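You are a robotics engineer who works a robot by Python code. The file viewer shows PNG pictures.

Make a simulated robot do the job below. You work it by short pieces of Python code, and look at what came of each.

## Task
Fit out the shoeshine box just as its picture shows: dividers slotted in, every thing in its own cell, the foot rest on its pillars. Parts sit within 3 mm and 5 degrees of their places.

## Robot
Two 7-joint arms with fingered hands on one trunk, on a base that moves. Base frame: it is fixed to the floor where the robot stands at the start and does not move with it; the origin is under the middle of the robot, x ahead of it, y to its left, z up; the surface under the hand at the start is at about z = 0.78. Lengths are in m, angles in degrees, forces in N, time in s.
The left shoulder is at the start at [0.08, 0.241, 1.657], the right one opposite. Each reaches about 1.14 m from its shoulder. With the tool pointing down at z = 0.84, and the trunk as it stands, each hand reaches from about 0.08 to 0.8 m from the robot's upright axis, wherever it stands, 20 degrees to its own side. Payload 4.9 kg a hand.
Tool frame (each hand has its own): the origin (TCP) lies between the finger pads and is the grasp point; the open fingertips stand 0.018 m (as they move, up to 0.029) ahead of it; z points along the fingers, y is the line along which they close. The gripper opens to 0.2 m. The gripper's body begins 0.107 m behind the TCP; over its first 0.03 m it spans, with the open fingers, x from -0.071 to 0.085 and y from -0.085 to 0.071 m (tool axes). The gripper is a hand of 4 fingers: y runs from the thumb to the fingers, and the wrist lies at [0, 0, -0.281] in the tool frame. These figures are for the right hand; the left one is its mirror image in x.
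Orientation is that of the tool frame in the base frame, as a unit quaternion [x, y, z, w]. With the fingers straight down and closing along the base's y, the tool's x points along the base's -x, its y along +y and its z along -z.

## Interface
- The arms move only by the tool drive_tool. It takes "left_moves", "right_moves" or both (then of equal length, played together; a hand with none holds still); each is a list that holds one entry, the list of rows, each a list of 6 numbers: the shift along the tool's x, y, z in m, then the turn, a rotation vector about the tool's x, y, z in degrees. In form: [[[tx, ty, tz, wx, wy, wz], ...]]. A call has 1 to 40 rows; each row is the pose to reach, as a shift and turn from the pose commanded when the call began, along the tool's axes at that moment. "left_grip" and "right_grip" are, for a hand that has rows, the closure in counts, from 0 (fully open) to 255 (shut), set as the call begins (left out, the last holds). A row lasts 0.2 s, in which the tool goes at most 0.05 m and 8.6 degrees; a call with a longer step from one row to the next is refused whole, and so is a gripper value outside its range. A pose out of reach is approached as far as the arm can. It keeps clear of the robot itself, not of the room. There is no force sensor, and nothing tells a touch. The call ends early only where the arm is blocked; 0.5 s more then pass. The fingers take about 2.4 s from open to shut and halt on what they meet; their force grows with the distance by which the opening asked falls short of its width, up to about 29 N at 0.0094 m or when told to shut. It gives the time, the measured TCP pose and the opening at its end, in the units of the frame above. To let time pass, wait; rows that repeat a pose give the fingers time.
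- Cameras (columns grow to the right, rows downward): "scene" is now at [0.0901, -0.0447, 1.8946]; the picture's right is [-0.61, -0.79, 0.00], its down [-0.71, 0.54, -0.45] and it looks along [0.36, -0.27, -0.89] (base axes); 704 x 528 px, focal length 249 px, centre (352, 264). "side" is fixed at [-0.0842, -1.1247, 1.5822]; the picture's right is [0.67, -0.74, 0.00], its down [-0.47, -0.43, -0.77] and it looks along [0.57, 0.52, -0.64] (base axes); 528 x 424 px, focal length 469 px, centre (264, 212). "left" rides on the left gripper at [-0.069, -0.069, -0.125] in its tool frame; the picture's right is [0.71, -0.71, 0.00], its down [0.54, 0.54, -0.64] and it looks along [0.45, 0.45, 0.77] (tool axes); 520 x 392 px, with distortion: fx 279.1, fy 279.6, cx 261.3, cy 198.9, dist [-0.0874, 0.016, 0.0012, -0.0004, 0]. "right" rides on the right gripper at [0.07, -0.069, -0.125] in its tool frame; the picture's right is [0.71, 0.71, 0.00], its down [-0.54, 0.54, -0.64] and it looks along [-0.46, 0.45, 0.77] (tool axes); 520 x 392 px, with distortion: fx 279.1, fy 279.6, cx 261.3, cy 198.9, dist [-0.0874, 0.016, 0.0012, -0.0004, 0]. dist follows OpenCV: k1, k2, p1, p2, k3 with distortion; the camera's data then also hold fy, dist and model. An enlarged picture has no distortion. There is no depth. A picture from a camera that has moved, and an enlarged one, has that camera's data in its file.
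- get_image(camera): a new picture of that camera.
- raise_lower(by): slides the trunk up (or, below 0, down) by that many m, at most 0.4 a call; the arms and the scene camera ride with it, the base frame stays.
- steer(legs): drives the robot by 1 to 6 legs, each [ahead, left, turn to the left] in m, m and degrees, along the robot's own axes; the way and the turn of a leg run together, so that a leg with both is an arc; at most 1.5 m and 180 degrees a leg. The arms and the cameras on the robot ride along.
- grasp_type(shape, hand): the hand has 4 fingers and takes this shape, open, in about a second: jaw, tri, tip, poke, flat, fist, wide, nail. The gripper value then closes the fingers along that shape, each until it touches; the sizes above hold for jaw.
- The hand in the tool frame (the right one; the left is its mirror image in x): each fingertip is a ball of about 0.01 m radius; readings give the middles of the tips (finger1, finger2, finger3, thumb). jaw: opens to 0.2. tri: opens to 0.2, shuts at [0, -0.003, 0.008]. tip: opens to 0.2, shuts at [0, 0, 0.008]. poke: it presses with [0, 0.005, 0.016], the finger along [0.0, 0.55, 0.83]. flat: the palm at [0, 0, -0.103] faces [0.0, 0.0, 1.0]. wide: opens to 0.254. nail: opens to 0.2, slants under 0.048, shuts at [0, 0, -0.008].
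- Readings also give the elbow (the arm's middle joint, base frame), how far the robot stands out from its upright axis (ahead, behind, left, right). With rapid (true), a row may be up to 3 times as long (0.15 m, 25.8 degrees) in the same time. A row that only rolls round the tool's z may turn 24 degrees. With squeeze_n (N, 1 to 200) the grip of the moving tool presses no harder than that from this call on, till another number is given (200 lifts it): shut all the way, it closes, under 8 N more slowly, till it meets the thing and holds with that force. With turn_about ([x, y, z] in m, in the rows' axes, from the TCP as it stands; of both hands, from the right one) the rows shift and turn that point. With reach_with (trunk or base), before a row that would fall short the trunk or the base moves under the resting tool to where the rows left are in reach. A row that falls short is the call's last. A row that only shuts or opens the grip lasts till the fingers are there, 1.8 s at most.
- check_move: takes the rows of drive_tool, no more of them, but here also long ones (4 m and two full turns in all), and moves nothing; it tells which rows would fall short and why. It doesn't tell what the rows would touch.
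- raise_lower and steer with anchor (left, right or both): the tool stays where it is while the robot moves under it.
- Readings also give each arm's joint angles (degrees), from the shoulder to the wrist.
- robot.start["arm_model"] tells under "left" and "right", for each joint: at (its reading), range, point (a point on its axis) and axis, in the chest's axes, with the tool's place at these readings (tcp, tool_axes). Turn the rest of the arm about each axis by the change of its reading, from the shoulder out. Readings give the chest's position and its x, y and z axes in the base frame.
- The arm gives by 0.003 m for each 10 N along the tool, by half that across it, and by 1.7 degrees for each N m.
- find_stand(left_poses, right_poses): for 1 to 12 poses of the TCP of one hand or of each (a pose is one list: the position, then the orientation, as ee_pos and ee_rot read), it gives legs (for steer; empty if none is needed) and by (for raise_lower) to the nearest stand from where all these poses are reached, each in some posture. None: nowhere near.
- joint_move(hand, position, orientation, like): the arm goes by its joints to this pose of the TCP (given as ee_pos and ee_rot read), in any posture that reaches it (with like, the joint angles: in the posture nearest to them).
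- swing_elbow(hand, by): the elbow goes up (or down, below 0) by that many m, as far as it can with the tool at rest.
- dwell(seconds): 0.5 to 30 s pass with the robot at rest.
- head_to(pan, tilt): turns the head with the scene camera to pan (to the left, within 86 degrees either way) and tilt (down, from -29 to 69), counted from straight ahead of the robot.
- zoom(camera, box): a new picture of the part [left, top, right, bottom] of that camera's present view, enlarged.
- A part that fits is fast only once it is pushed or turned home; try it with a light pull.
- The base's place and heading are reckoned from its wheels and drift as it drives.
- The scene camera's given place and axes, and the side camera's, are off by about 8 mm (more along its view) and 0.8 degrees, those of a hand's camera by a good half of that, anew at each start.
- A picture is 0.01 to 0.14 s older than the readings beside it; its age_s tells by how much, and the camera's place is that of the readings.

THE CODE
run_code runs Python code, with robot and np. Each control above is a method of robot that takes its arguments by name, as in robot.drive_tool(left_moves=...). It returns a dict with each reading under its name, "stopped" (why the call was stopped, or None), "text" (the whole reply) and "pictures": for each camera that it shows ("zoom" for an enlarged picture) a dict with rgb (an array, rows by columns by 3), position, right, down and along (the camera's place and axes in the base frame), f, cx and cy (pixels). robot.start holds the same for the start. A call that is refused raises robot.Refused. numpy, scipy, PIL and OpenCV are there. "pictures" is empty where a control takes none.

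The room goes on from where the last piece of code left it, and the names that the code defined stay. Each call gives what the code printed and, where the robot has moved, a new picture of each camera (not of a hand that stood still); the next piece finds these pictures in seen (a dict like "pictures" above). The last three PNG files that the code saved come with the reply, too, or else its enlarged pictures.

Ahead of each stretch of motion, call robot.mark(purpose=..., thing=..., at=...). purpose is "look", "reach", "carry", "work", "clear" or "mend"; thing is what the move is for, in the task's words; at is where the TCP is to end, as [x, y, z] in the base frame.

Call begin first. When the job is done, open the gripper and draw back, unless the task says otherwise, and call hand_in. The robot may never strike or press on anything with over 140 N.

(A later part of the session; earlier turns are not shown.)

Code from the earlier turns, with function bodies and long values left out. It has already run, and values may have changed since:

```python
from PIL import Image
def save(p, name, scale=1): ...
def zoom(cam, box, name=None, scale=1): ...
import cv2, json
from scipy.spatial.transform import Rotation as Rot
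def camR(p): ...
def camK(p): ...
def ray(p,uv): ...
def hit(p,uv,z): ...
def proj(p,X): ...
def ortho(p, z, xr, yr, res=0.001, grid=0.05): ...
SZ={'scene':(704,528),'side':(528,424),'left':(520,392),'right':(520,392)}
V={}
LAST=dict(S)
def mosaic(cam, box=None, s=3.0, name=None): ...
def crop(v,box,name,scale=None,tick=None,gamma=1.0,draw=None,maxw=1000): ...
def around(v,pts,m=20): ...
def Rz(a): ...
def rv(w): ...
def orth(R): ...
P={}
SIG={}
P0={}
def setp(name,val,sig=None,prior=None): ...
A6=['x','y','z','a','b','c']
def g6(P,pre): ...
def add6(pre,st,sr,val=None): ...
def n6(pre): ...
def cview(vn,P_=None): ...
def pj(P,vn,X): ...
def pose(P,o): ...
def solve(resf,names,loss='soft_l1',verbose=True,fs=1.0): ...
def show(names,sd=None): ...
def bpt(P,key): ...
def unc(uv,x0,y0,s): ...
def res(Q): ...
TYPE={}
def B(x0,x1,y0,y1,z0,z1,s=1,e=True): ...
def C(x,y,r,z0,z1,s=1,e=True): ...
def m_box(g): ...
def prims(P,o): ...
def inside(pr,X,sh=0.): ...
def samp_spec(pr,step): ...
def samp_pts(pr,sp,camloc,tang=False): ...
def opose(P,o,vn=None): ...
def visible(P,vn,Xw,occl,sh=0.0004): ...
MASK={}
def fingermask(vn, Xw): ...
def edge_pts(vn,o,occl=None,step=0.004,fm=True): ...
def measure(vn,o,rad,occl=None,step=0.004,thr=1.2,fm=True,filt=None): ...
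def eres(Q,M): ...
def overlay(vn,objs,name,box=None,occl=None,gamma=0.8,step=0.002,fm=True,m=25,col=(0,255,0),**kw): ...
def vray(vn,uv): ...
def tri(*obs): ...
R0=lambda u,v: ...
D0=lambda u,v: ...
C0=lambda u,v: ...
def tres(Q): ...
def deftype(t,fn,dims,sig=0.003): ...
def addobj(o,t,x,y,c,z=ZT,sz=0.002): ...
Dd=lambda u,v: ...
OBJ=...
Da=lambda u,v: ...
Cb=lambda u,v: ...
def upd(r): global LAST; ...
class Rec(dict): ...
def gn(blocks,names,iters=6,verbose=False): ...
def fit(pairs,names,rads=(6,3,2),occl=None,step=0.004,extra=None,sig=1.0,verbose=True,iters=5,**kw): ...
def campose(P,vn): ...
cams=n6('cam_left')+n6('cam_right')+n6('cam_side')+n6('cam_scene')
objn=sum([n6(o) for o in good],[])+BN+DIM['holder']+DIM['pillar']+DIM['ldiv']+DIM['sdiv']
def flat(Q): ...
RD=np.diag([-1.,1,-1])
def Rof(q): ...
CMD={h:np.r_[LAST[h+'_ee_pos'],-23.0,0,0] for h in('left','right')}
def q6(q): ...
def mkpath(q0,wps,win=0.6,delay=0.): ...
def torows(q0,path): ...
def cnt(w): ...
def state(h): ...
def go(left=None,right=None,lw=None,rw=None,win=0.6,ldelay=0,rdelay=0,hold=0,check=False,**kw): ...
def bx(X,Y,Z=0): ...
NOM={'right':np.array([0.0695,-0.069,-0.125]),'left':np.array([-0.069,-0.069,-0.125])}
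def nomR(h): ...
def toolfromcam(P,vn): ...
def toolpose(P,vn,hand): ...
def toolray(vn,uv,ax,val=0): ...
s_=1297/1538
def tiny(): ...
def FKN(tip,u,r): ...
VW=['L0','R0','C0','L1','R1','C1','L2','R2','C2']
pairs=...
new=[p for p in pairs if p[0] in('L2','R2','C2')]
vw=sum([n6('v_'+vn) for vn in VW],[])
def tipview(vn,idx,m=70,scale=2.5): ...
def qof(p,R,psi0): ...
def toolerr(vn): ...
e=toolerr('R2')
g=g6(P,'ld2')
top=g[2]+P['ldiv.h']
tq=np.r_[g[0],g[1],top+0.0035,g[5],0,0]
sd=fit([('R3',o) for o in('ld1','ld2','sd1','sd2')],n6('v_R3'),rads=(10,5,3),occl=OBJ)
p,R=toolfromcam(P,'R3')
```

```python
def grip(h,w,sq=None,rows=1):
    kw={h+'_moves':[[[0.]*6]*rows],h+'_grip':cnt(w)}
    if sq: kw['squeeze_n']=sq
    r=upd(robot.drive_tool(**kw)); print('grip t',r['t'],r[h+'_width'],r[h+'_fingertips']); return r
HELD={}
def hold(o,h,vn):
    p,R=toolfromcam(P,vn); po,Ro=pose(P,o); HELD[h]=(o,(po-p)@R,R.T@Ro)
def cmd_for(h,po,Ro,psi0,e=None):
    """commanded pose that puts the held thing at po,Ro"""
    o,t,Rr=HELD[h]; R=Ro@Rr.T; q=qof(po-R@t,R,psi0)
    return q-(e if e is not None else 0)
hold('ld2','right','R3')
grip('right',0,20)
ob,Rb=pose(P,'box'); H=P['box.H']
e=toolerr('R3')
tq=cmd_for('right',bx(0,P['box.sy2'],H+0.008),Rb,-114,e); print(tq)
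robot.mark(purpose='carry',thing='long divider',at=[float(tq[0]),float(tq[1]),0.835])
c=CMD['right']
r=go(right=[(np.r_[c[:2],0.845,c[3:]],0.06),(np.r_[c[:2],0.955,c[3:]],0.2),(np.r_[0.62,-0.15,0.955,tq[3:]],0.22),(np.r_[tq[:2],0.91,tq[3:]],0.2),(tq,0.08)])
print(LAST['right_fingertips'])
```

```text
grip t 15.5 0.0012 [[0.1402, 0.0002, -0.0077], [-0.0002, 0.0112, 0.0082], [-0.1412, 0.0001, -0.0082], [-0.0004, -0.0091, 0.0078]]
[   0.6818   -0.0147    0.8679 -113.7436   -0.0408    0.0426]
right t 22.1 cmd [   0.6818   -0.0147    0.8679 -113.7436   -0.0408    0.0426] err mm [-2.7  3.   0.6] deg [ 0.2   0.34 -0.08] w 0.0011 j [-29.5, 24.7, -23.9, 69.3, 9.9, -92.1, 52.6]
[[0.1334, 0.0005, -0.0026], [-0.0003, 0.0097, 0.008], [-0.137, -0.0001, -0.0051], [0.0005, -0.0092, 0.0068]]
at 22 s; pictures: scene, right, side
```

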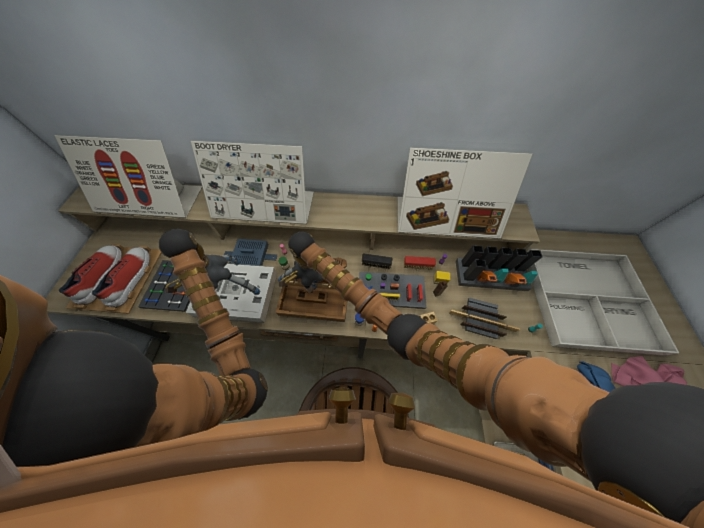

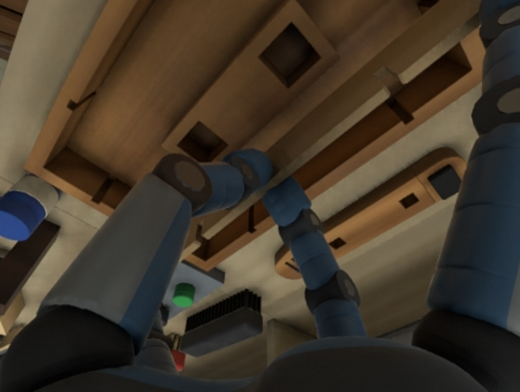

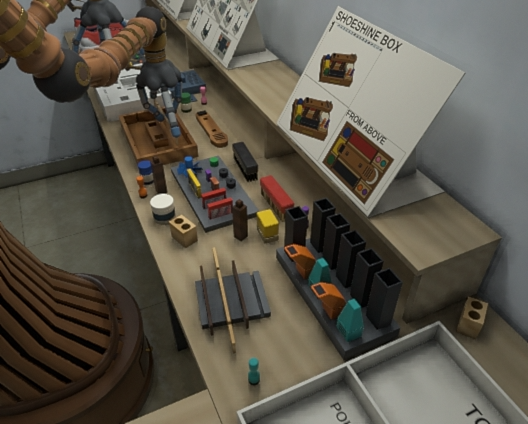

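```python
NV=[3]
def snap(cam,pts=None,s=4,box=None,m=12):
    NV[0]+=1; vn={'left':'L','right':'R','scene':'C','side':'D'}[cam]+str(NV[0])
    if box is None:
        p=robot.get_image(camera=cam)['pictures'][cam]; uv=proj(p,pts); W,H_=SZ[cam]
        c=(np.array(pts)-p['position'])@camR(p); ok=(c[:,2]>0)&(np.hypot(c[:,0],c[:,1])<1.6*c[:,2]); uv=uv[ok]
        box=[uv[:,0].min()-m,uv[:,1].min()-m,uv[:,0].max()+m,uv[:,1].max()+m]
    mosaic(cam,box,s,vn); V[vn]['cmd']={h:CMD[h].copy() for h in CMD}
    if cam!='side': add6('v_'+vn,0.0008,0.1)
    else: add6('v_'+vn,0.0001,0.003)
    return vn
def boxpts(zt=0.08): return [bx(x,y,z) for x in np.linspace(-0.141,0.141,7) for y in(-0.091,0,0.091) for z in(0,0.042,zt)]
def newheld(name,h,vn,st=0.003,sr=2.):
    o,t,Rr=HELD[h]; p,R=toolfromcam(P,vn); Ro=R@Rr; c0=P[o+'.c']
    q=qof(p+R@t,Ro@RD,np.degrees(np.arctan2(Ro[1,0],Ro[0,0])))
    TYPE[name]=TYPE[o]; add6(name,st,sr,[*q[:3],q[4],q[5],q[3]])
def rel(o,ref='box'):
    p,R=pose(P,o); pb,Rb=pose(P,ref); Rr=Rb.T@R
    return (p-pb)@Rb*1000, qof([0,0,0],Rr@RD,np.degrees(np.arctan2(Rr[1,0],Rr[0,0])))[3:]
vr=snap('right',box=[0,0,520,290],s=3); vl=snap('left',boxpts(),4); vc=snap('scene',boxpts(),6,m=5); vd=snap('side',boxpts(),6,m=5)
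vs=[vr,vl,vc,vd]; print(vs)
sd=fit([(v,'box') for v in vs],sum([n6('v_'+v) for v in vs],[]),rads=(8,4,2)); show(n6('v_'+vr)+n6('v_'+vl),sd); print(toolerr(vr))
newheld('ld2h','right',vr); print(rel('ld2h'))
overlay(vr,['box','ld2h'],'a.png',occl=['box','ld2h'],box=[0,0,2000,2000],maxw=1300,step=0.004)
overlay(vl,['box','ld2h'],'b.png',occl=['box','ld2h'],step=0.004); overlay(vd,['box','ld2h'],'c.png',occl=['box','ld2h'],step=0.004)
```

```text
['R4', 'L5', 'C6', 'D7']
R4/box:626,0.47 L5/box:484,0.15 C6/box:607,0.25 D7/box:798,0.22
v_R4.x=-1.14(0.12) v_R4.y=-0.41(0.11) v_R4.z=-0.79(0.07) v_R4.a=0.13(0.03) v_R4.b=-0.04(0.03) v_R4.c=0.06(0.01) v_L5.x=-0.07(0.29) v_L5.y=-0.74(0.17) v_L5.z=1.51(0.27) v_L5.a=-0.05(0.04) v_L5.b=0.07(0.04) v_L5.c=-0.07(0.03)
[-0.0034  0.0008 -0.0002 -0.0579  0.204   0.1898]
(array([ 0.5233, 31.6374, 48.528 ]), array([ 0.1818, -0.0299, -0.0338]))
at 22 s; pictures: a.png, b.png, c.png
```

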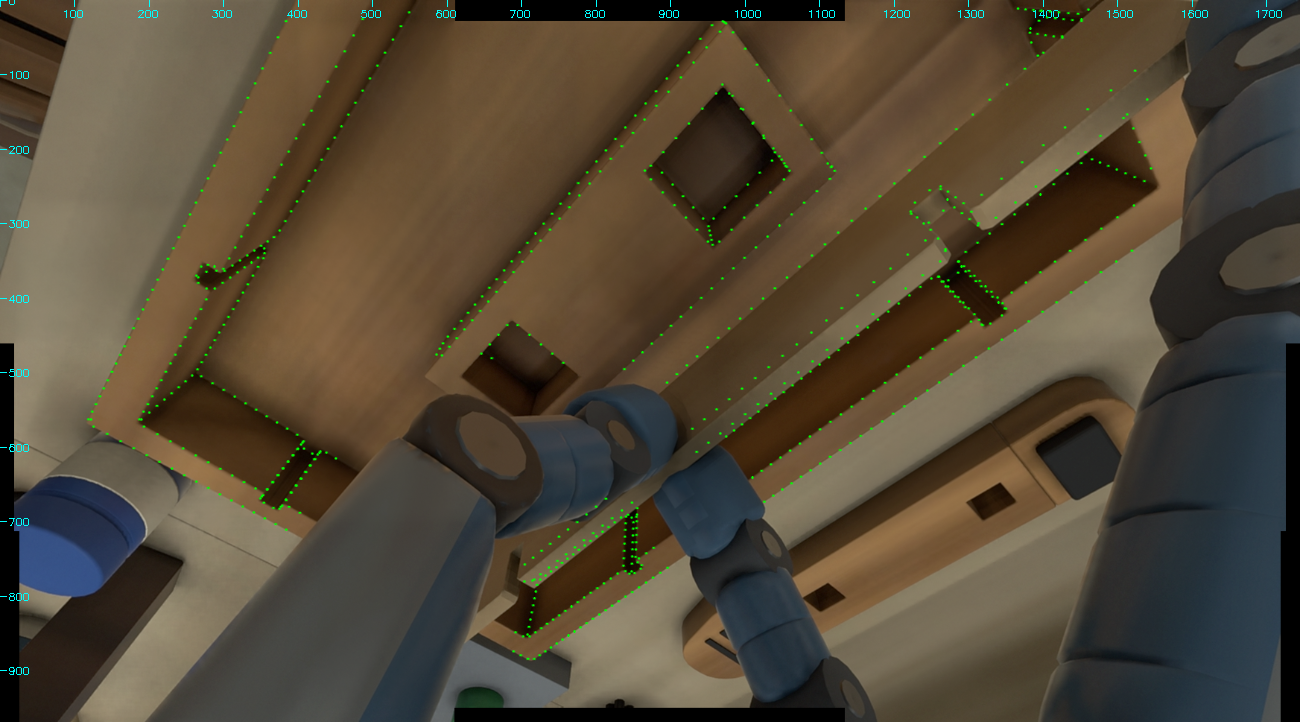

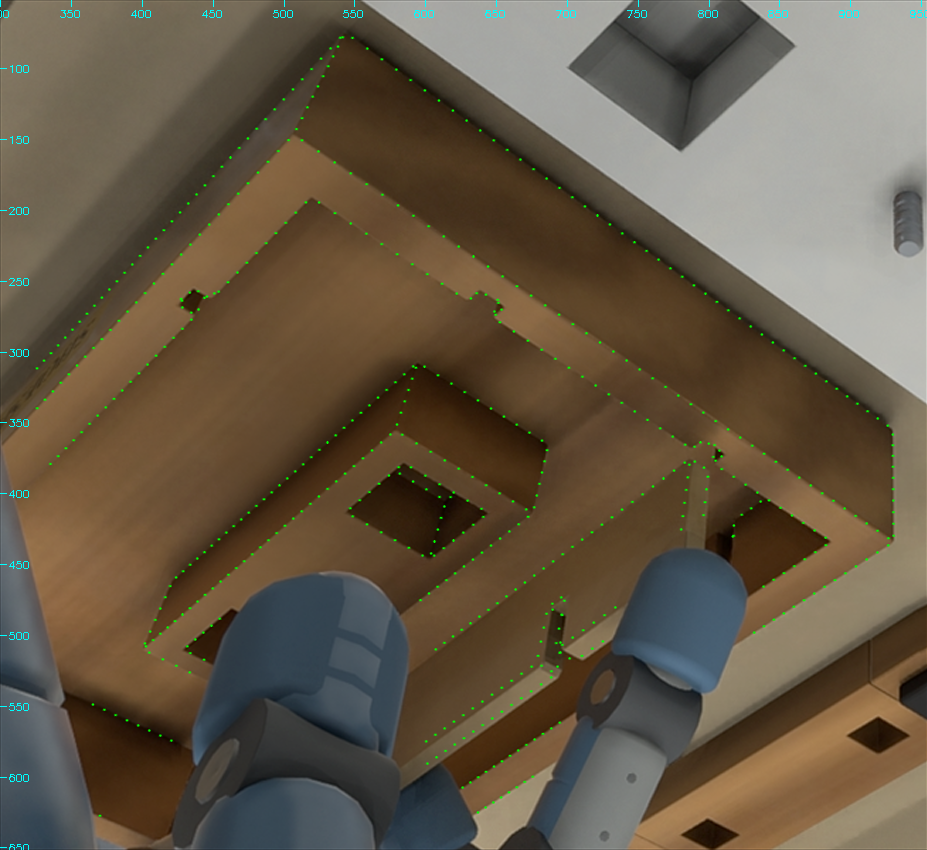

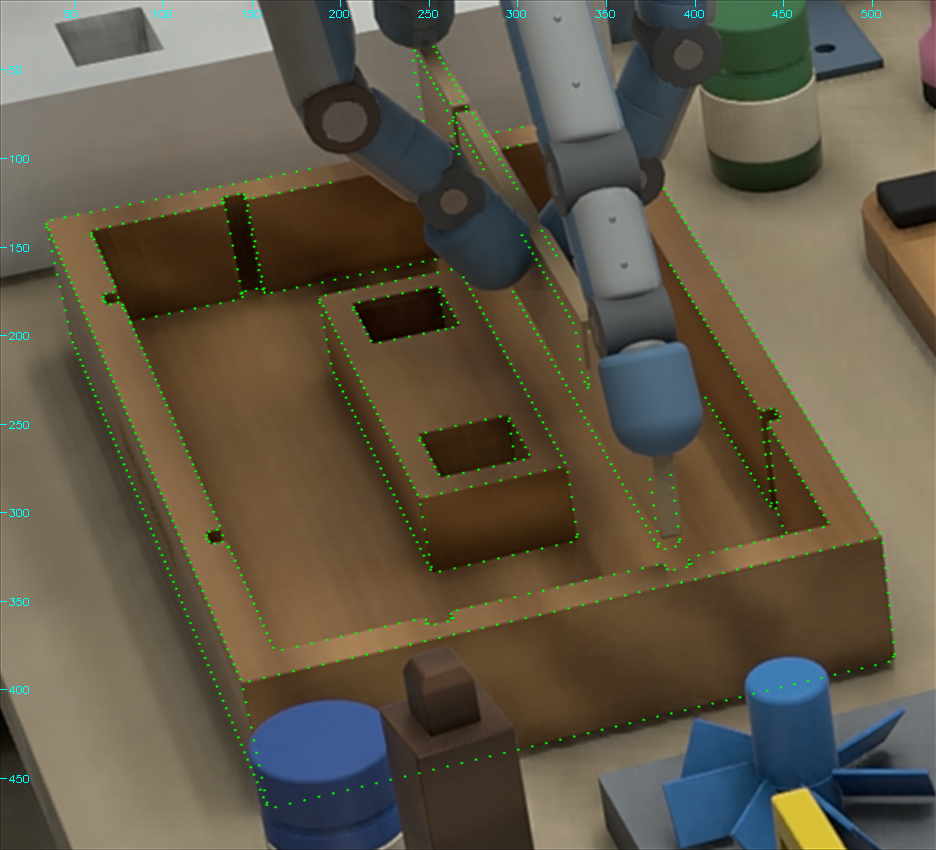

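```python
P['ld2h.z']+=0.0025
occ=['box','ld2h']
sd=fit([(v,o) for v in vs for o in occ],sum([n6('v_'+v) for v in vs],[])+n6('ld2h'),rads=(7,4,3,2),occl=occ,step=0.003,thr=0.8); show(n6('ld2h'),sd); print(rel('ld2h'))
def ends(o,L,ref='box'):
    p,R=pose(P,o); pb,Rb=pose(P,ref); return ((p+np.array([[-L/2,0,0],[L/2,0,0]])@R.T)-pb)@Rb*1000
print(ends('ld2h',P['ldiv.L']))
overlay(vr,occ,'a.png',occl=occ,box=[600,0,1700,850],maxw=1100,step=0.004)
def sheet(items,name,size=480,gamma=0.7,objs=None,half=0.025,step=0.002,cols=None):
    ims=[]
    for vn,X in items:
        o,R=campose(P,vn); m=half*V[vn]['f']/((np.array(X)-o)@R[:,2]); u=pj(P,vn,X)[0]; s=size/(2*m)
        M=np.array([[s,0,size/2-s*u[0]],[0,s,size/2-s*u[1]]]); im=cv2.warpAffine((255*(V[vn]['rgb']/255.)**gamma).astype(np.uint8),M,(size,size),flags=cv2.INTER_CUBIC)
        for k,ob in enumerate(objs or []):
            for q in edge_pts(vn,ob,objs,step)[2]:
                w=M@np.r_[q,1]; cv2.circle(im,(int(w[0]*16),int(w[1]*16)),12,[(0,255,0),(0,255,255),(255,0,255)][min(k,2)],-1,cv2.LINE_AA,4)
        cv2.putText(im,vn,(4,14),0,0.5,(255,255,0),1); ims.append(im)
    cols=cols or len(ims)
    while len(ims)%cols: ims.append(np.zeros_like(ims[0]))
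    Image.fromarray(np.vstack([np.hstack(ims[i:i+cols]) for i in range(0,len(ims),cols)])).save(name)
EL,ER=bx(-0.133,0.034,0.048),bx(0.133,0.034,0.048)
sheet([(vl,EL),(vd,ER),(vc,EL),(vc,ER)],'b.png',objs=occ,cols=2,half=0.03)
```

```text
R4/box:850,0.43 R4/ld2h:170,0.11 L5/box:641,0.15 L5/ld2h:119,0.18 C6/box:807,0.25 C6/ld2h:85,0.29 D7/box:1059,0.22 D7/ld2h:174,0.16
ld2h.x=678.28(0.07) ld2h.y=-14.10(0.06) ld2h.z=831.24(0.13) ld2h.a=-0.05(0.08) ld2h.b=1.98(0.07) ld2h.c=-113.61(0.04)
(array([ 0.5556, 32.2592, 49.4579]), array([ 0.2513, -1.7939, -0.8347]))
[[-131.8344   31.6486   47.5475]
 [ 132.9455   32.8698   51.3683]]
at 22 s; pictures: a.png, b.png
```

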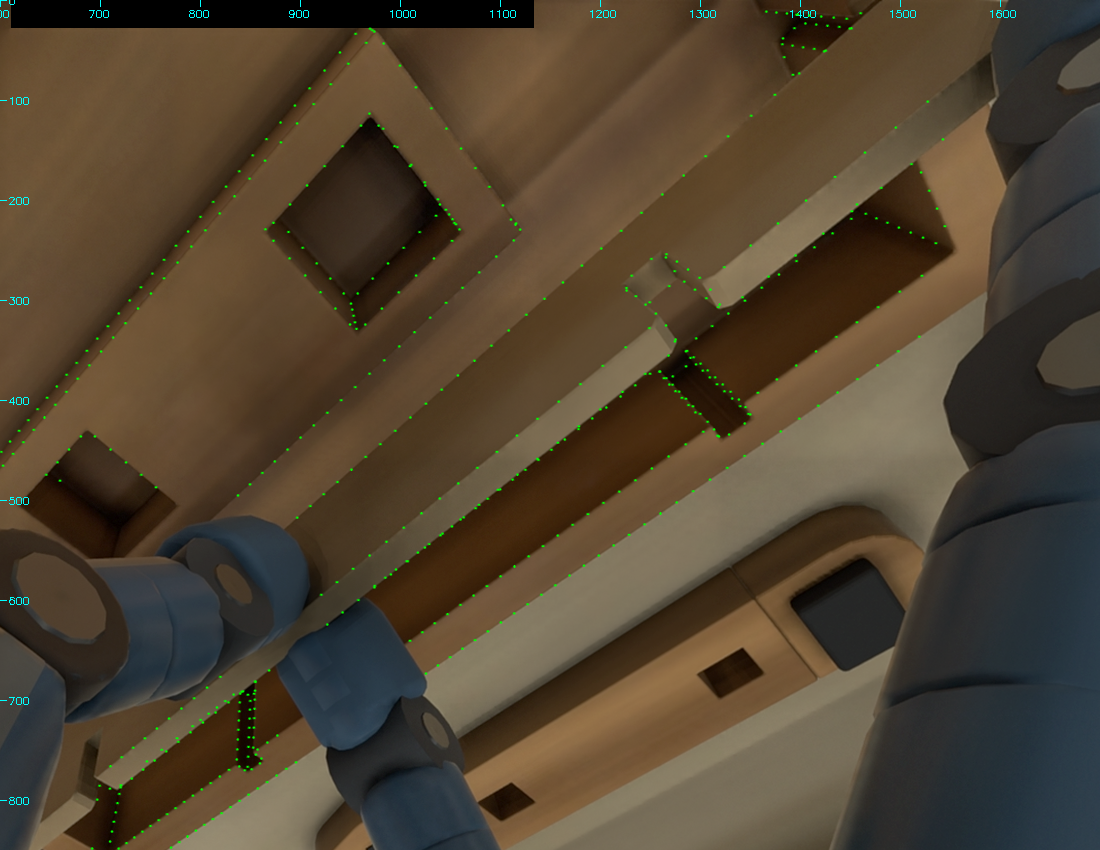

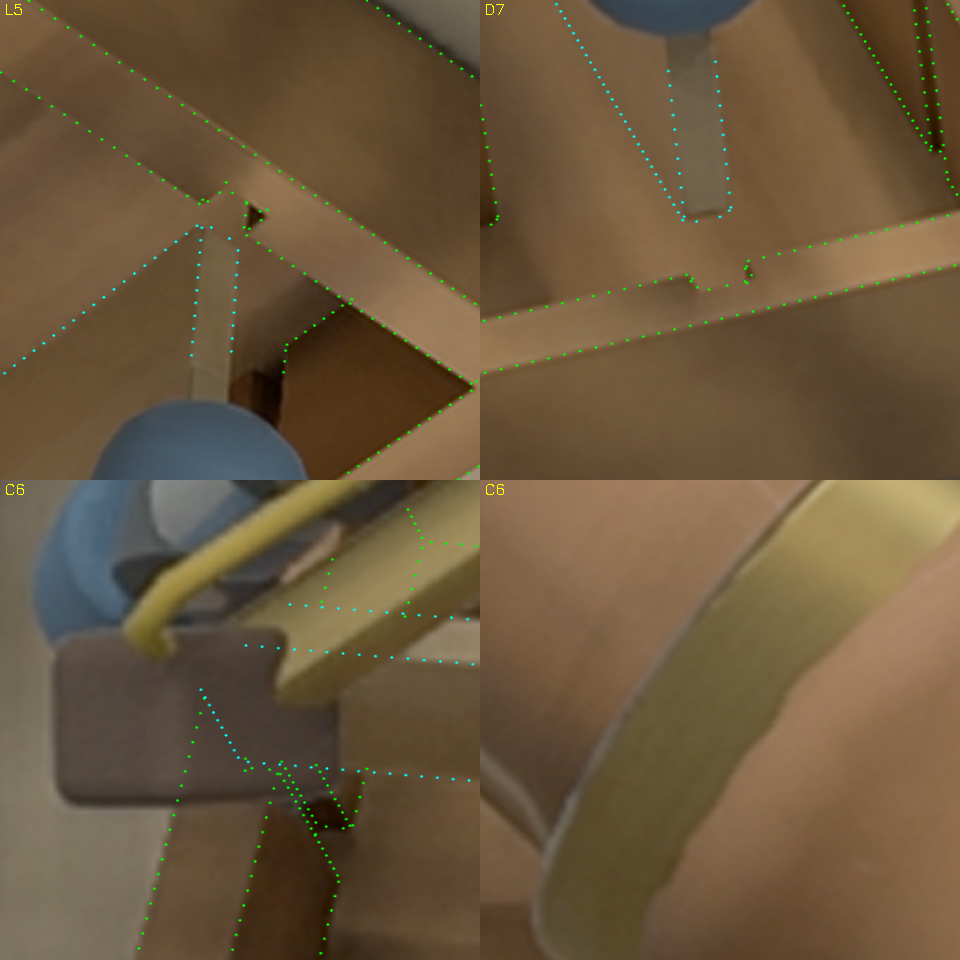

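```python
def correct(h,o,po,Ro):
    p,R=pose(P,o); dR=Ro@R.T; c=CMD[h]
    return qof(po+dR@(c[:3]-p),dR@Rof(c),c[3])
def setpose(name,src,po,Ro,st=0.002,sr=1.):
    q=qof(po,Ro@RD,np.degrees(np.arctan2(Ro[1,0],Ro[0,0]))); TYPE[name]=TYPE[src]; add6(name,st,sr,[*q[:3],q[4],q[5],q[3]])
def look(o,cams_=('right','left','scene','side'),others=(),rads=(5,3,2),step=0.003,pts=None,thr=0.8,hb=None,s=3,fitothers=True):
    vs=[]; pts=boxpts() if pts is None else pts
    for c in cams_:
        if c in('scene','side'): vs.append(snap(c,pts,6,m=5))
        elif c==cams_[0]: vs.append(snap(c,box=hb or [0,0,520,290],s=s))
        else: vs.append(snap(c,pts,4))
    occ=['box']+list(others)+([o] if o else []); vn=sum([n6('v_'+v) for v in vs],[])
    fit([(v,'box') for v in vs],vn,rads=(9,5,3),occl=occ,verbose=False)
    look.vs=vs; look.occ=occ
    if o:
        sd=fit([(v,ob) for v in vs for ob in (occ if fitothers else ['box',o])],vn+n6(o),rads=rads,occl=occ,step=step,thr=thr); print(o,rel(o),'sd',[round(sd[n]*(1000 if i<3 else 1),2) for i,n in enumerate(n6(o))])
    return vs
ob,Rb=pose(P,'box'); H=P['box.H']
po=bx(0,P['box.sy2'],H+0.0015); tq=correct('right','ld2h',po,Rb); print(tq-CMD['right'])
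r=go(right=[(tq,0.03,10)],win=0.3); print(LAST['right_fingertips'])
setpose('ld2h','ld2',po,Rb); vs=look('ld2h'); print(ends('ld2h',P['ldiv.L'])); print(toolerr(vs[0]))
sheet([(vs[1],EL),(vs[3],ER)],'b.png',objs=look.occ,half=0.02)
```

```text
[ 0.0005 -0.0002 -0.0063 -0.2517  0.0294 -1.9782]
right t 23.0 cmd [   0.6823   -0.0149    0.8616 -113.9953   -0.0114   -1.9356] err mm [-1.4  1.2  0.2] deg [0.21 0.15 0.17] w 0.0011 j [-29.1, 23.5, -24.2, 70.3, 8.7, -90.1, 52.7]
[[0.1334, 0.0005, -0.0026], [-0.0003, 0.0097, 0.008], [-0.137, -0.0001, -0.0051], [0.0005, -0.0092, 0.0068]]
R8/box:784,0.36 R8/ld2h:167,0.11 L9/box:628,0.17 L9/ld2h:121,0.16 C10/box:769,0.26 C10/ld2h:74,0.27 D11/box:1035,0.22 D11/ld2h:177,0.34
ld2h (array([ 0.3021, 34.7369, 43.9738]), array([ 0.1745,  0.1017, -0.009 ])) sd [np.float64(0.08), np.float64(0.06), np.float64(0.15), np.float64(0.09), np.float64(0.07), np.float64(0.04)]
[[-132.1024   34.3337   43.9523]
 [ 132.7066   35.14     43.9954]]
[-0.0027  0.0002  0.0003  0.1853  0.2525  0.1003]
at 23 s; pictures: scene, right, side, b.png
```

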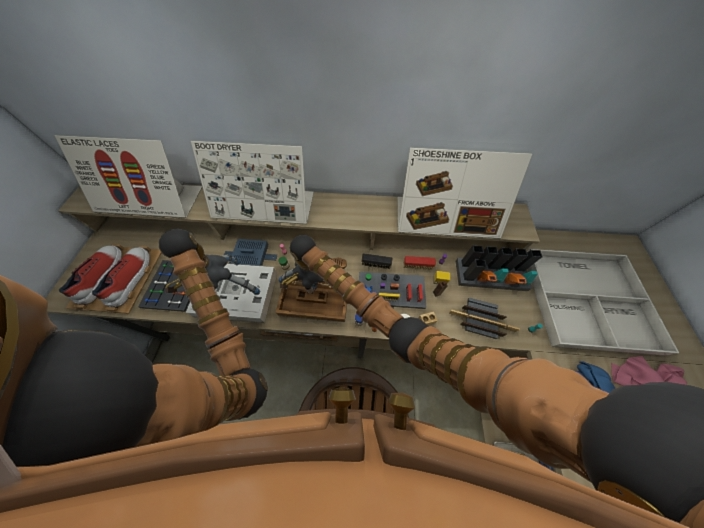

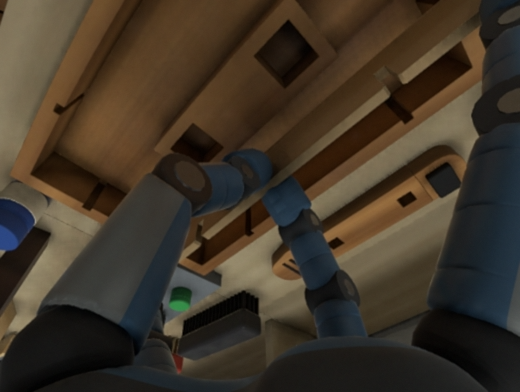

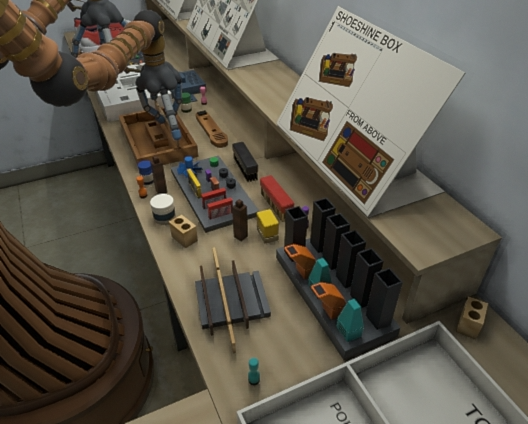

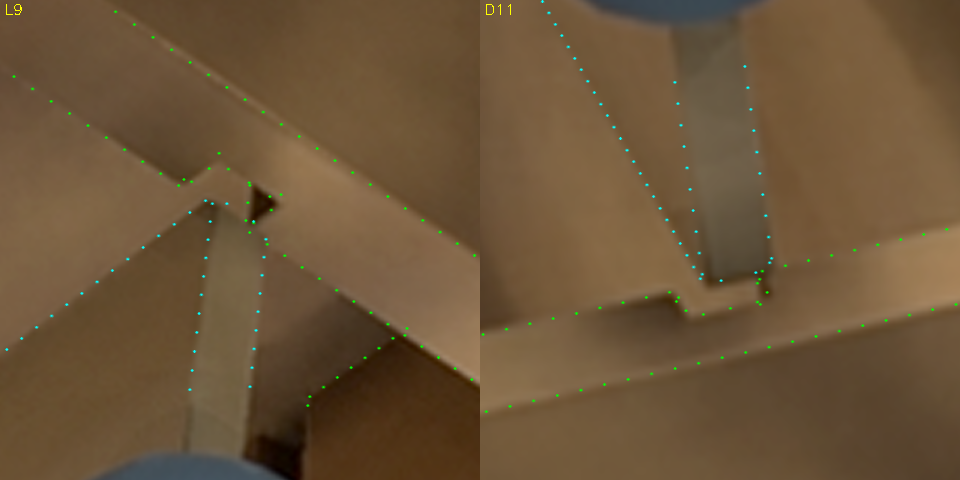

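```python
p1=bx(0,P['box.sy2'],H+0.0015); t1=correct('right','ld2h',p1,Rb); t1[4:]=CMD['right'][4:]; t1[3]-=0.03
t2=t1.copy(); t2[2]-=0.007; print(t1-CMD['right'])
r=go(right=[(t1,0.003,10),(t2,0.012)],win=0.2); print(LAST['right_fingertips'])
setpose('ld2h','ld2',p1-[0,0,0.006],Rb); vs=look('ld2h',cams_=('right','left','side'),rads=(7,4,2)); print(ends('ld2h',P['ldiv.L'])); print(toolerr(vs[0]))
sheet([(vs[1],EL),(vs[2],ER)],'b.png',objs=look.occ,half=0.02)
```

```text
[-0.0005  0.0006 -0.0009 -0.2053  0.      0.    ]
right t 24.3 cmd [   0.6818   -0.0144    0.8537 -114.2006   -0.0114   -1.9356] err mm [-2.1  2.2  0.4] deg [ 0.18  0.41 -0.04] w 0.0011 j [-29.5, 23.7, -24.1, 69.1, 8.6, -89.2, 53.2]
[[0.1303, 0.0, -0.0007], [-0.0003, 0.0097, 0.008], [-0.137, -0.0001, -0.0051], [0.0005, -0.0092, 0.0068]]
R12/box:798,0.39 R12/ld2h:169,0.08 L13/box:638,0.14 L13/ld2h:113,0.16 D14/box:1031,0.21 D14/ld2h:151,0.15
ld2h (array([ 0.1607, 34.1754, 35.8311]), array([-0.0795, -0.0302, -0.7331])) sd [np.float64(0.08), np.float64(0.06), np.float64(0.15), np.float64(0.09), np.float64(0.07), np.float64(0.05)]
[[-132.2334   34.3588   34.137 ]
 [ 132.5549   33.992    37.5252]]
[-0.0026  0.0005  0.0007 -0.0493  0.1382  0.2205]
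at 24 s; pictures: scene, right, side, b.png
```

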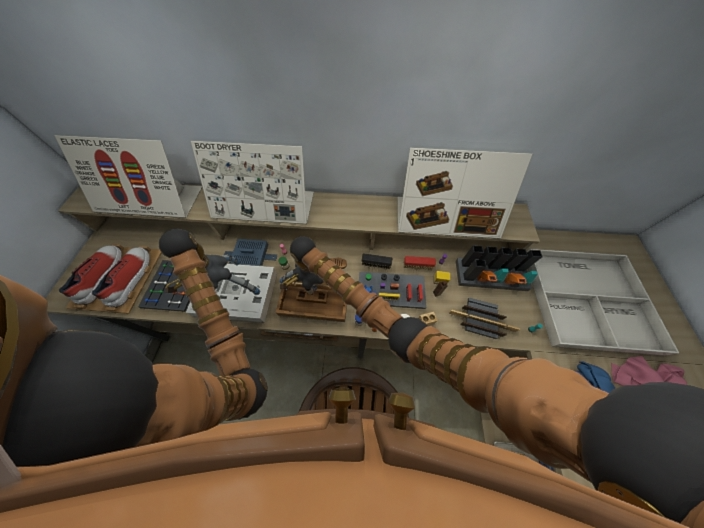

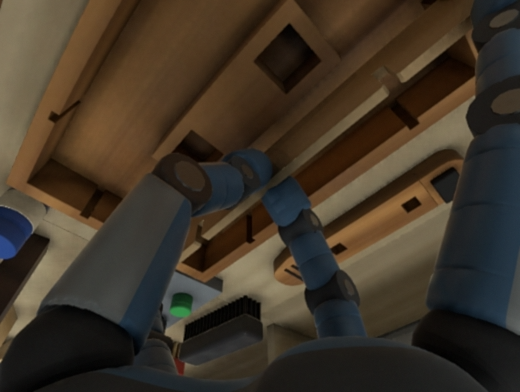

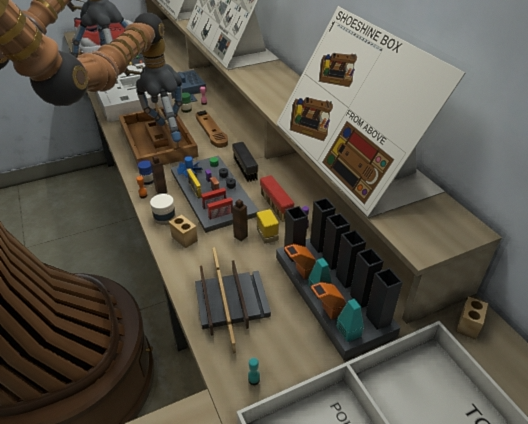

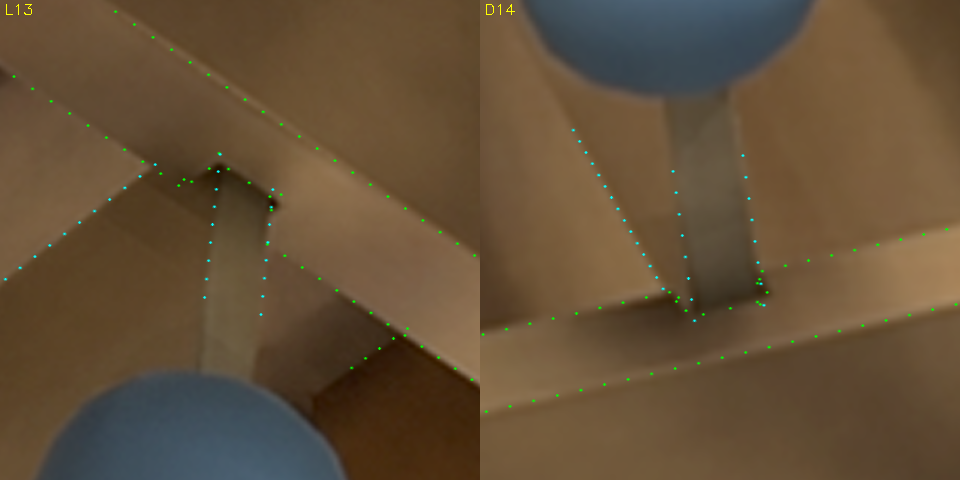

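```python
t=CMD['right'].copy(); t[2]-=0.0185
r=go(right=[(t,0.03)],win=0.3); print(LAST['right_fingertips'])
grip('right',0.014)
setpose('ldB','ld2',bx(0,P['box.sy2'],P['box.fl']),Rb,0.004); vs=look('ldB',cams_=('right','left','side'),rads=(7,4,2)); print(ends('ldB',P['ldiv.L'])); print(toolerr(vs[0]))
sheet([(vs[1],EL),(vs[2],ER)],'b.png',objs=look.occ,half=0.03)
```

```text
right t 25.5 cmd [   0.6818   -0.0144    0.8352 -114.2006   -0.0114   -1.9356] err mm [-2.7  1.9  0.8] deg [0.05 0.19 0.02] w 0.0011 j [-29.9, 23.9, -24.1, 66.0, 8.8, -86.4, 53.1]
[[0.1294, 0.0009, -0.0009], [-0.0003, 0.0097, 0.008], [-0.137, -0.0001, -0.0051], [0.0005, -0.0092, 0.0068]]
grip t 26.8 0.0146 [[0.144, 0.0004, -0.0126], [0.0004, 0.0171, 0.0079], [-0.1463, 0.0, -0.013], [-0.0001, -0.0156, 0.0077]]
R15/box:786,0.42 R15/ldB:179,0.11 L16/box:609,0.14 L16/ldB:105,0.10 D17/box:990,0.22 D17/ldB:163,0.14
ldB (array([-0.2403, 33.9406,  8.4799]), array([-0.1822, -0.1411, -0.1056])) sd [np.float64(0.06), np.float64(0.06), np.float64(0.11), np.float64(0.08), np.float64(0.08), np.float64(0.04)]
[[-132.6446   34.3613    8.2349]
 [ 132.1639   33.5199    8.725 ]]
[-0.0023  0.0003  0.001  -0.0933  0.1403  0.1012]
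at 27 s; pictures: scene, right, side, b.png
```

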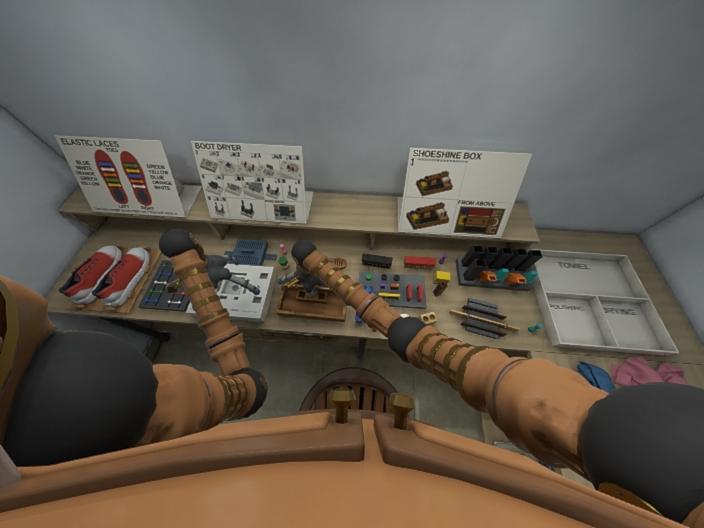

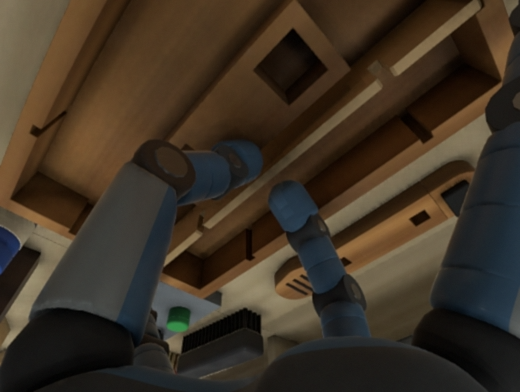

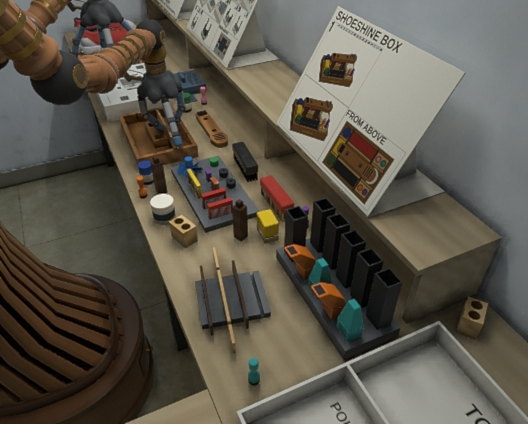

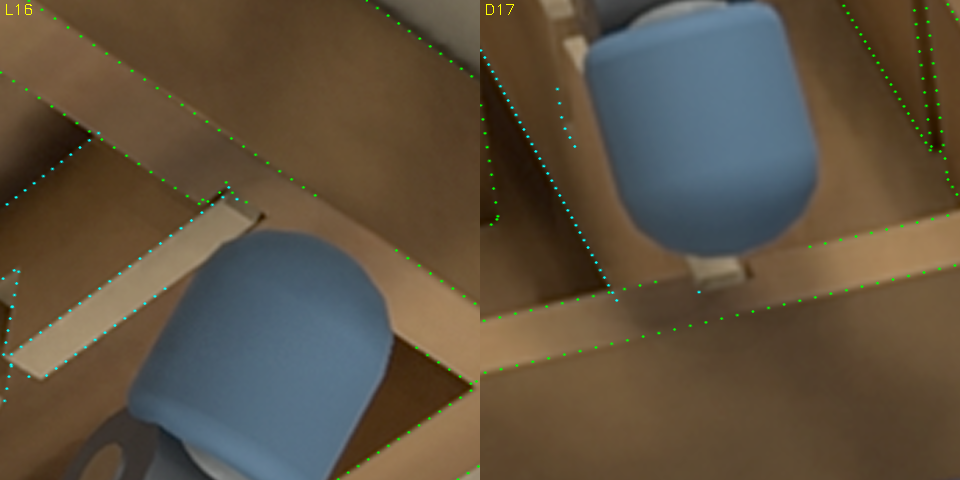

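```python
PLACED=['ldB']
def refine(h,objs,rads=(12,6,3),box=None,s=3,occl=None,**kw):
    vn=snap(h,box=box or [60,0,480,270],s=s)
    sd=fit([(vn,o) for o in objs],n6('v_'+vn),rads=rads,occl=occl or objs,**kw); e=toolerr(vn); print(vn,'tool err',(e*[1000,1000,1000,1,1,1]).round(2),'v',(g6(P,'v_'+vn)*[1000,1000,1000,1,1,1]).round(2))
    return vn,e
def Wp(q,z=None,**k):
    q=q6(q).copy()
    if z is not None: q[2]=z
    return q
g=g6(P,'ld1'); top=g[2]+P['ldiv.h']; psi=g[5]-180
robot.mark(purpose='reach',thing='second long divider',at=[float(g[0]),float(g[1]),0.821])
t0_=np.r_[g[0],g[1],top+0.004,psi,0,0]; e=toolerr('R3'); e[4:]=0
c=CMD['right']; hov=Wp(t0_-e,0.838)
r=go(right=[(Wp(c,0.87),0.12),(np.r_[0.62,-0.12,0.945,-116,0,0],0.22),(Wp(hov,0.945)+[0.03,0.05,0,0,0,0],0.22),(Wp(hov,0.90),0.2),(hov,0.1)],rw=0.010)
vn,e=refine('right',['ld1','sd1','sd2'],occl=['ld1','sd1','sd2','rack']); e[4:]=0
tq=t0_-e; tq[2]-=0.0005; print(tq-hov)
if np.abs((tq-hov)[:2]).max()<0.003:
    r=go(right=[(Wp(tq,0.832),0.03),(tq,0.04)],win=0.3)
    vn,e=refine('right',['ld1','sd1','sd2'],occl=['ld1','sd1','sd2','rack'],rads=(8,4,2))
    p,R=toolfromcam(P,vn); print('tool in divider frame',(p-g[:3])@Rz(g[5])*1000)
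tiny()
```

```text
right t 32.9 cmd [   0.3376   -0.6257    0.838  -124.7151    0.        0.    ] err mm [-1.4  2.   0.1] deg [ 0.05 -0.1   0.25] w 0.0111 j [17.2, -1.5, 16.5, 97.3, 0.6, -95.9, -22.1]
R18/ld1:130,0.22 R18/sd1:66,0.41 R18/sd2:106,0.30
R18 tool err [-0.74  1.26  0.19  0.22  0.09 -0.19] v [ 0.23 -0.56 -0.43  0.01 -0.19 -0.08]
[-0.0004 -0.0009 -0.0171 -0.4558  0.      0.    ]
right t 34.0 cmd [   0.3372   -0.6266    0.8209 -125.1709    0.        0.    ] err mm [-0.9  2.4  2.1] deg [0.1  0.05 0.2 ] w 0.0111 j [17.4, -1.3, 16.7, 94.8, 0.5, -93.7, -21.9]
R19/ld1:137,0.24 R19/sd1:60,0.49 R19/sd2:43,0.51
R19 tool err [-1.56  0.56  0.93  0.14  0.12 -0.1 ] v [ 0.53 -0.79 -0.91 -0.08 -0.18 -0.1 ]
tool in divider frame [-1.0396  0.2722 37.3344]
at 34 s; pictures: scene, right, side, z.png
```

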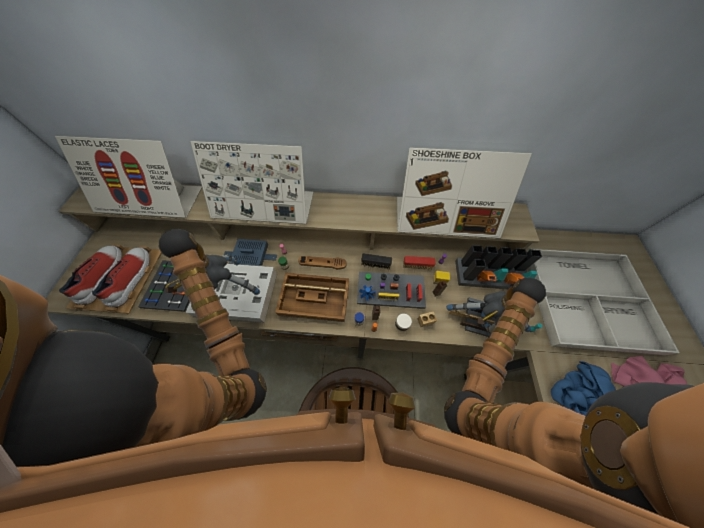

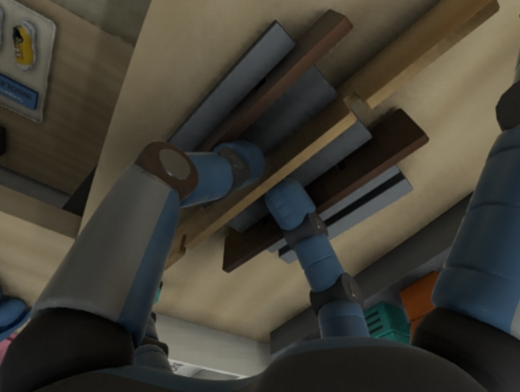

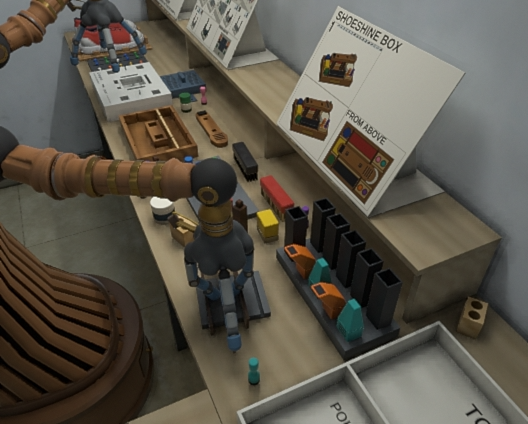

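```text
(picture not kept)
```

```python
hold('ld1','right',vn)
grip('right',0.0012,200)
eb=np.array([-0.0026,0.0005,0.0005,0,0,0])
tq=cmd_for('right',bx(0,P['box.sy1'],H+0.007),Rb,66,eb); tq[4:]=0; print(tq)
robot.mark(purpose='carry',thing='second long divider',at=[float(tq[0]),float(tq[1]),0.835])
c=CMD['right']
r=go(right=[(Wp(c,0.845),0.06),(Wp(c,0.935),0.2),(np.r_[0.37,-0.56,0.962,-105,0,0],0.2),(np.r_[0.585,-0.09,0.962,tq[3]-8,0,0],0.22),(Wp(tq,0.91),0.15),(tq,0.08)])
print(LAST['right_fingertips'])
o,t,Rr=HELD['right']; p=CMD['right'][:3]+eb[:3]; R=Rof(CMD['right']); setpose('ld1h','ld1',p+R@t,R@Rr,0.003,2)
vs=look('ld1h',others=PLACED,rads=(12,7,4,2)); print(ends('ld1h',P['ldiv.L'])); print(toolerr(vs[0]))
EL,ER=bx(-0.133,-0.034,0.048),bx(0.133,-0.034,0.048)
sheet([(vs[1],EL),(vs[3],ER),(vs[0],bx(0.064,-0.034,0.06))],'b.png',objs=['box','ld1h'],half=0.03,size=400)
```

```text
grip t 35.3 0.0042 [[0.1342, 0.0006, -0.0033], [0.0001, 0.0104, 0.0068], [-0.1361, -0.0001, -0.0042], [0.0, -0.009, 0.006]]
[ 0.6213  0.0135  0.8672 66.0623  0.      0.    ]
right t 43.8 cmd [ 0.6213  0.0135  0.8672 66.0623  0.      0.    ] err mm [-0.9  1.7  1. ] deg [ 0.38  0.25 -0.05] w 0.0042 j [-31.3, 18.3, -24.5, 78.4, 7.8, -95.0, -123.5]
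[[0.1242, 0.0003, 0.002], [0.0001, 0.0104, 0.0068], [-0.1356, -0.0003, -0.0055], [0.0, -0.009, 0.006]]
R20/box:794,0.43 R20/ldB:178,0.26 R20/ld1h:173,0.14 L21/box:666,0.17 L21/ldB:111,0.14 L21/ld1h:107,0.21 C22/box:348,0.24 C22/ld1h:70,0.13 D23/box:957,0.24 D23/ldB:261,0.19 D23/ld1h:172,0.22
ld1h (array([  1.1387, -33.4884,  48.1274]), array([ 0.1147, -0.8028,  1.8449])) sd [np.float64(0.04), np.float64(0.05), np.float64(0.07), np.float64(0.05), np.float64(0.07), np.float64(0.02)]
[[-131.1975  -33.7235   52.3936]
 [ 133.4748  -33.2532   43.8612]]
[-0.0025 -0.0016 -0.0002 -0.1108  0.251   0.3494]
at 44 s; pictures: scene, right, side, b.png
```

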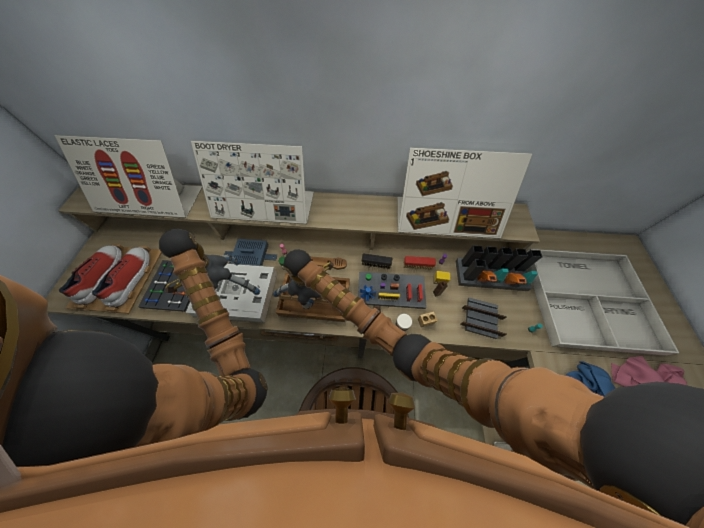

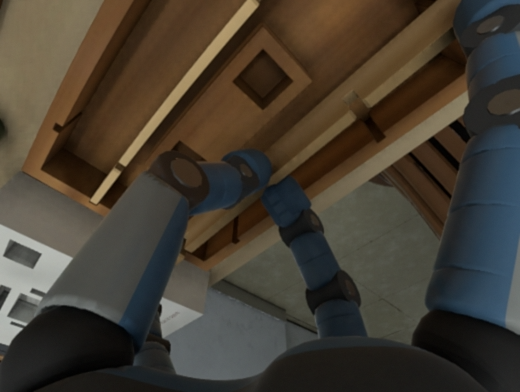

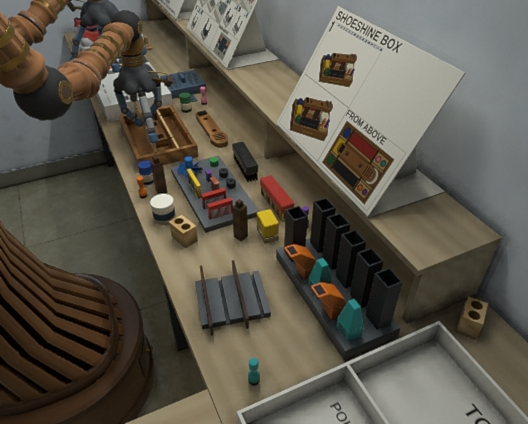

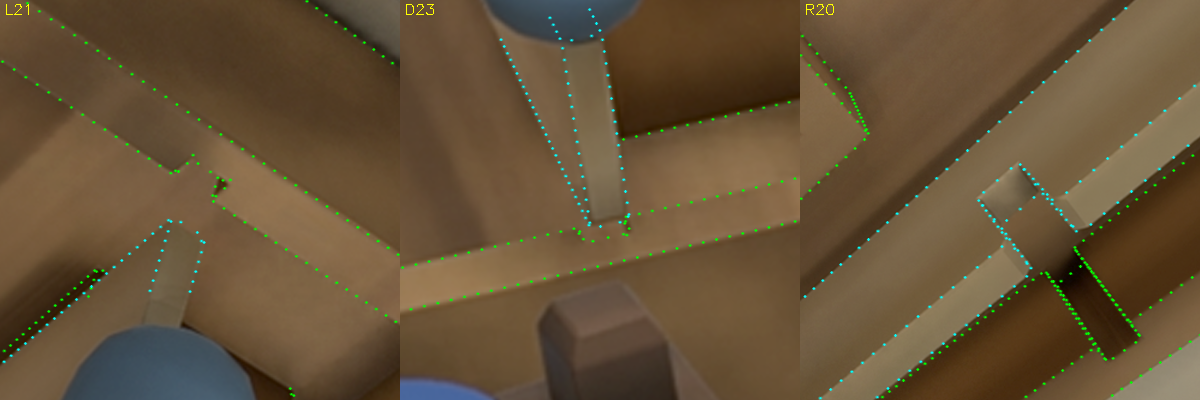

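```python
po=bx(0,P['box.sy1'],H+0.0015); tq=correct('right','ld1h',po,Rb); print(tq-CMD['right'])
r=go(right=[(tq,0.02,5)],win=0.3); print(LAST['right_fingertips'])
setpose('ld1h','ld1',po,Rb); vs=look('ld1h',cams_=('right','left','side'),others=PLACED,rads=(7,4,2)); print(ends('ld1h',P['ldiv.L'])); print(toolerr(vs[0]))
sheet([(vs[1],EL),(vs[2],ER)],'b.png',objs=['box','ld1h'],half=0.02,size=400)
```

```text
[ 0.0001  0.0025 -0.0051 -0.1146 -2.0119  0.016 ]
right t 44.9 cmd [ 0.6214  0.016   0.8621 65.9477 -2.0119  0.016 ] err mm [-1.2  2.3  2. ] deg [ 0.3   0.1  -0.03] w 0.0048 j [-32.4, 19.2, -25.2, 76.7, 6.6, -95.0, -122.0]
[[0.1242, 0.0003, 0.002], [0.0001, 0.0104, 0.0068], [-0.1356, -0.0003, -0.0055], [0.0, -0.009, 0.006]]
R24/box:820,0.40 R24/ldB:234,0.44 R24/ld1h:171,0.13 L25/box:621,0.16 L25/ldB:113,0.15 L25/ld1h:122,0.15 D26/box:965,0.24 D26/ldB:264,0.19 D26/ld1h:162,0.19
ld1h (array([ -0.8574, -35.003 ,  43.6344]), array([0.0795, 0.2193, 0.0333])) sd [np.float64(0.04), np.float64(0.06), np.float64(0.07), np.float64(0.05), np.float64(0.06), np.float64(0.02)]
[[-133.2623  -35.1869   43.7106]
 [ 131.5476  -34.819    43.5583]]
[-0.0033 -0.0003  0.0003 -0.0308  0.2335  0.2991]
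at 45 s; pictures: scene, right, side, b.png
```

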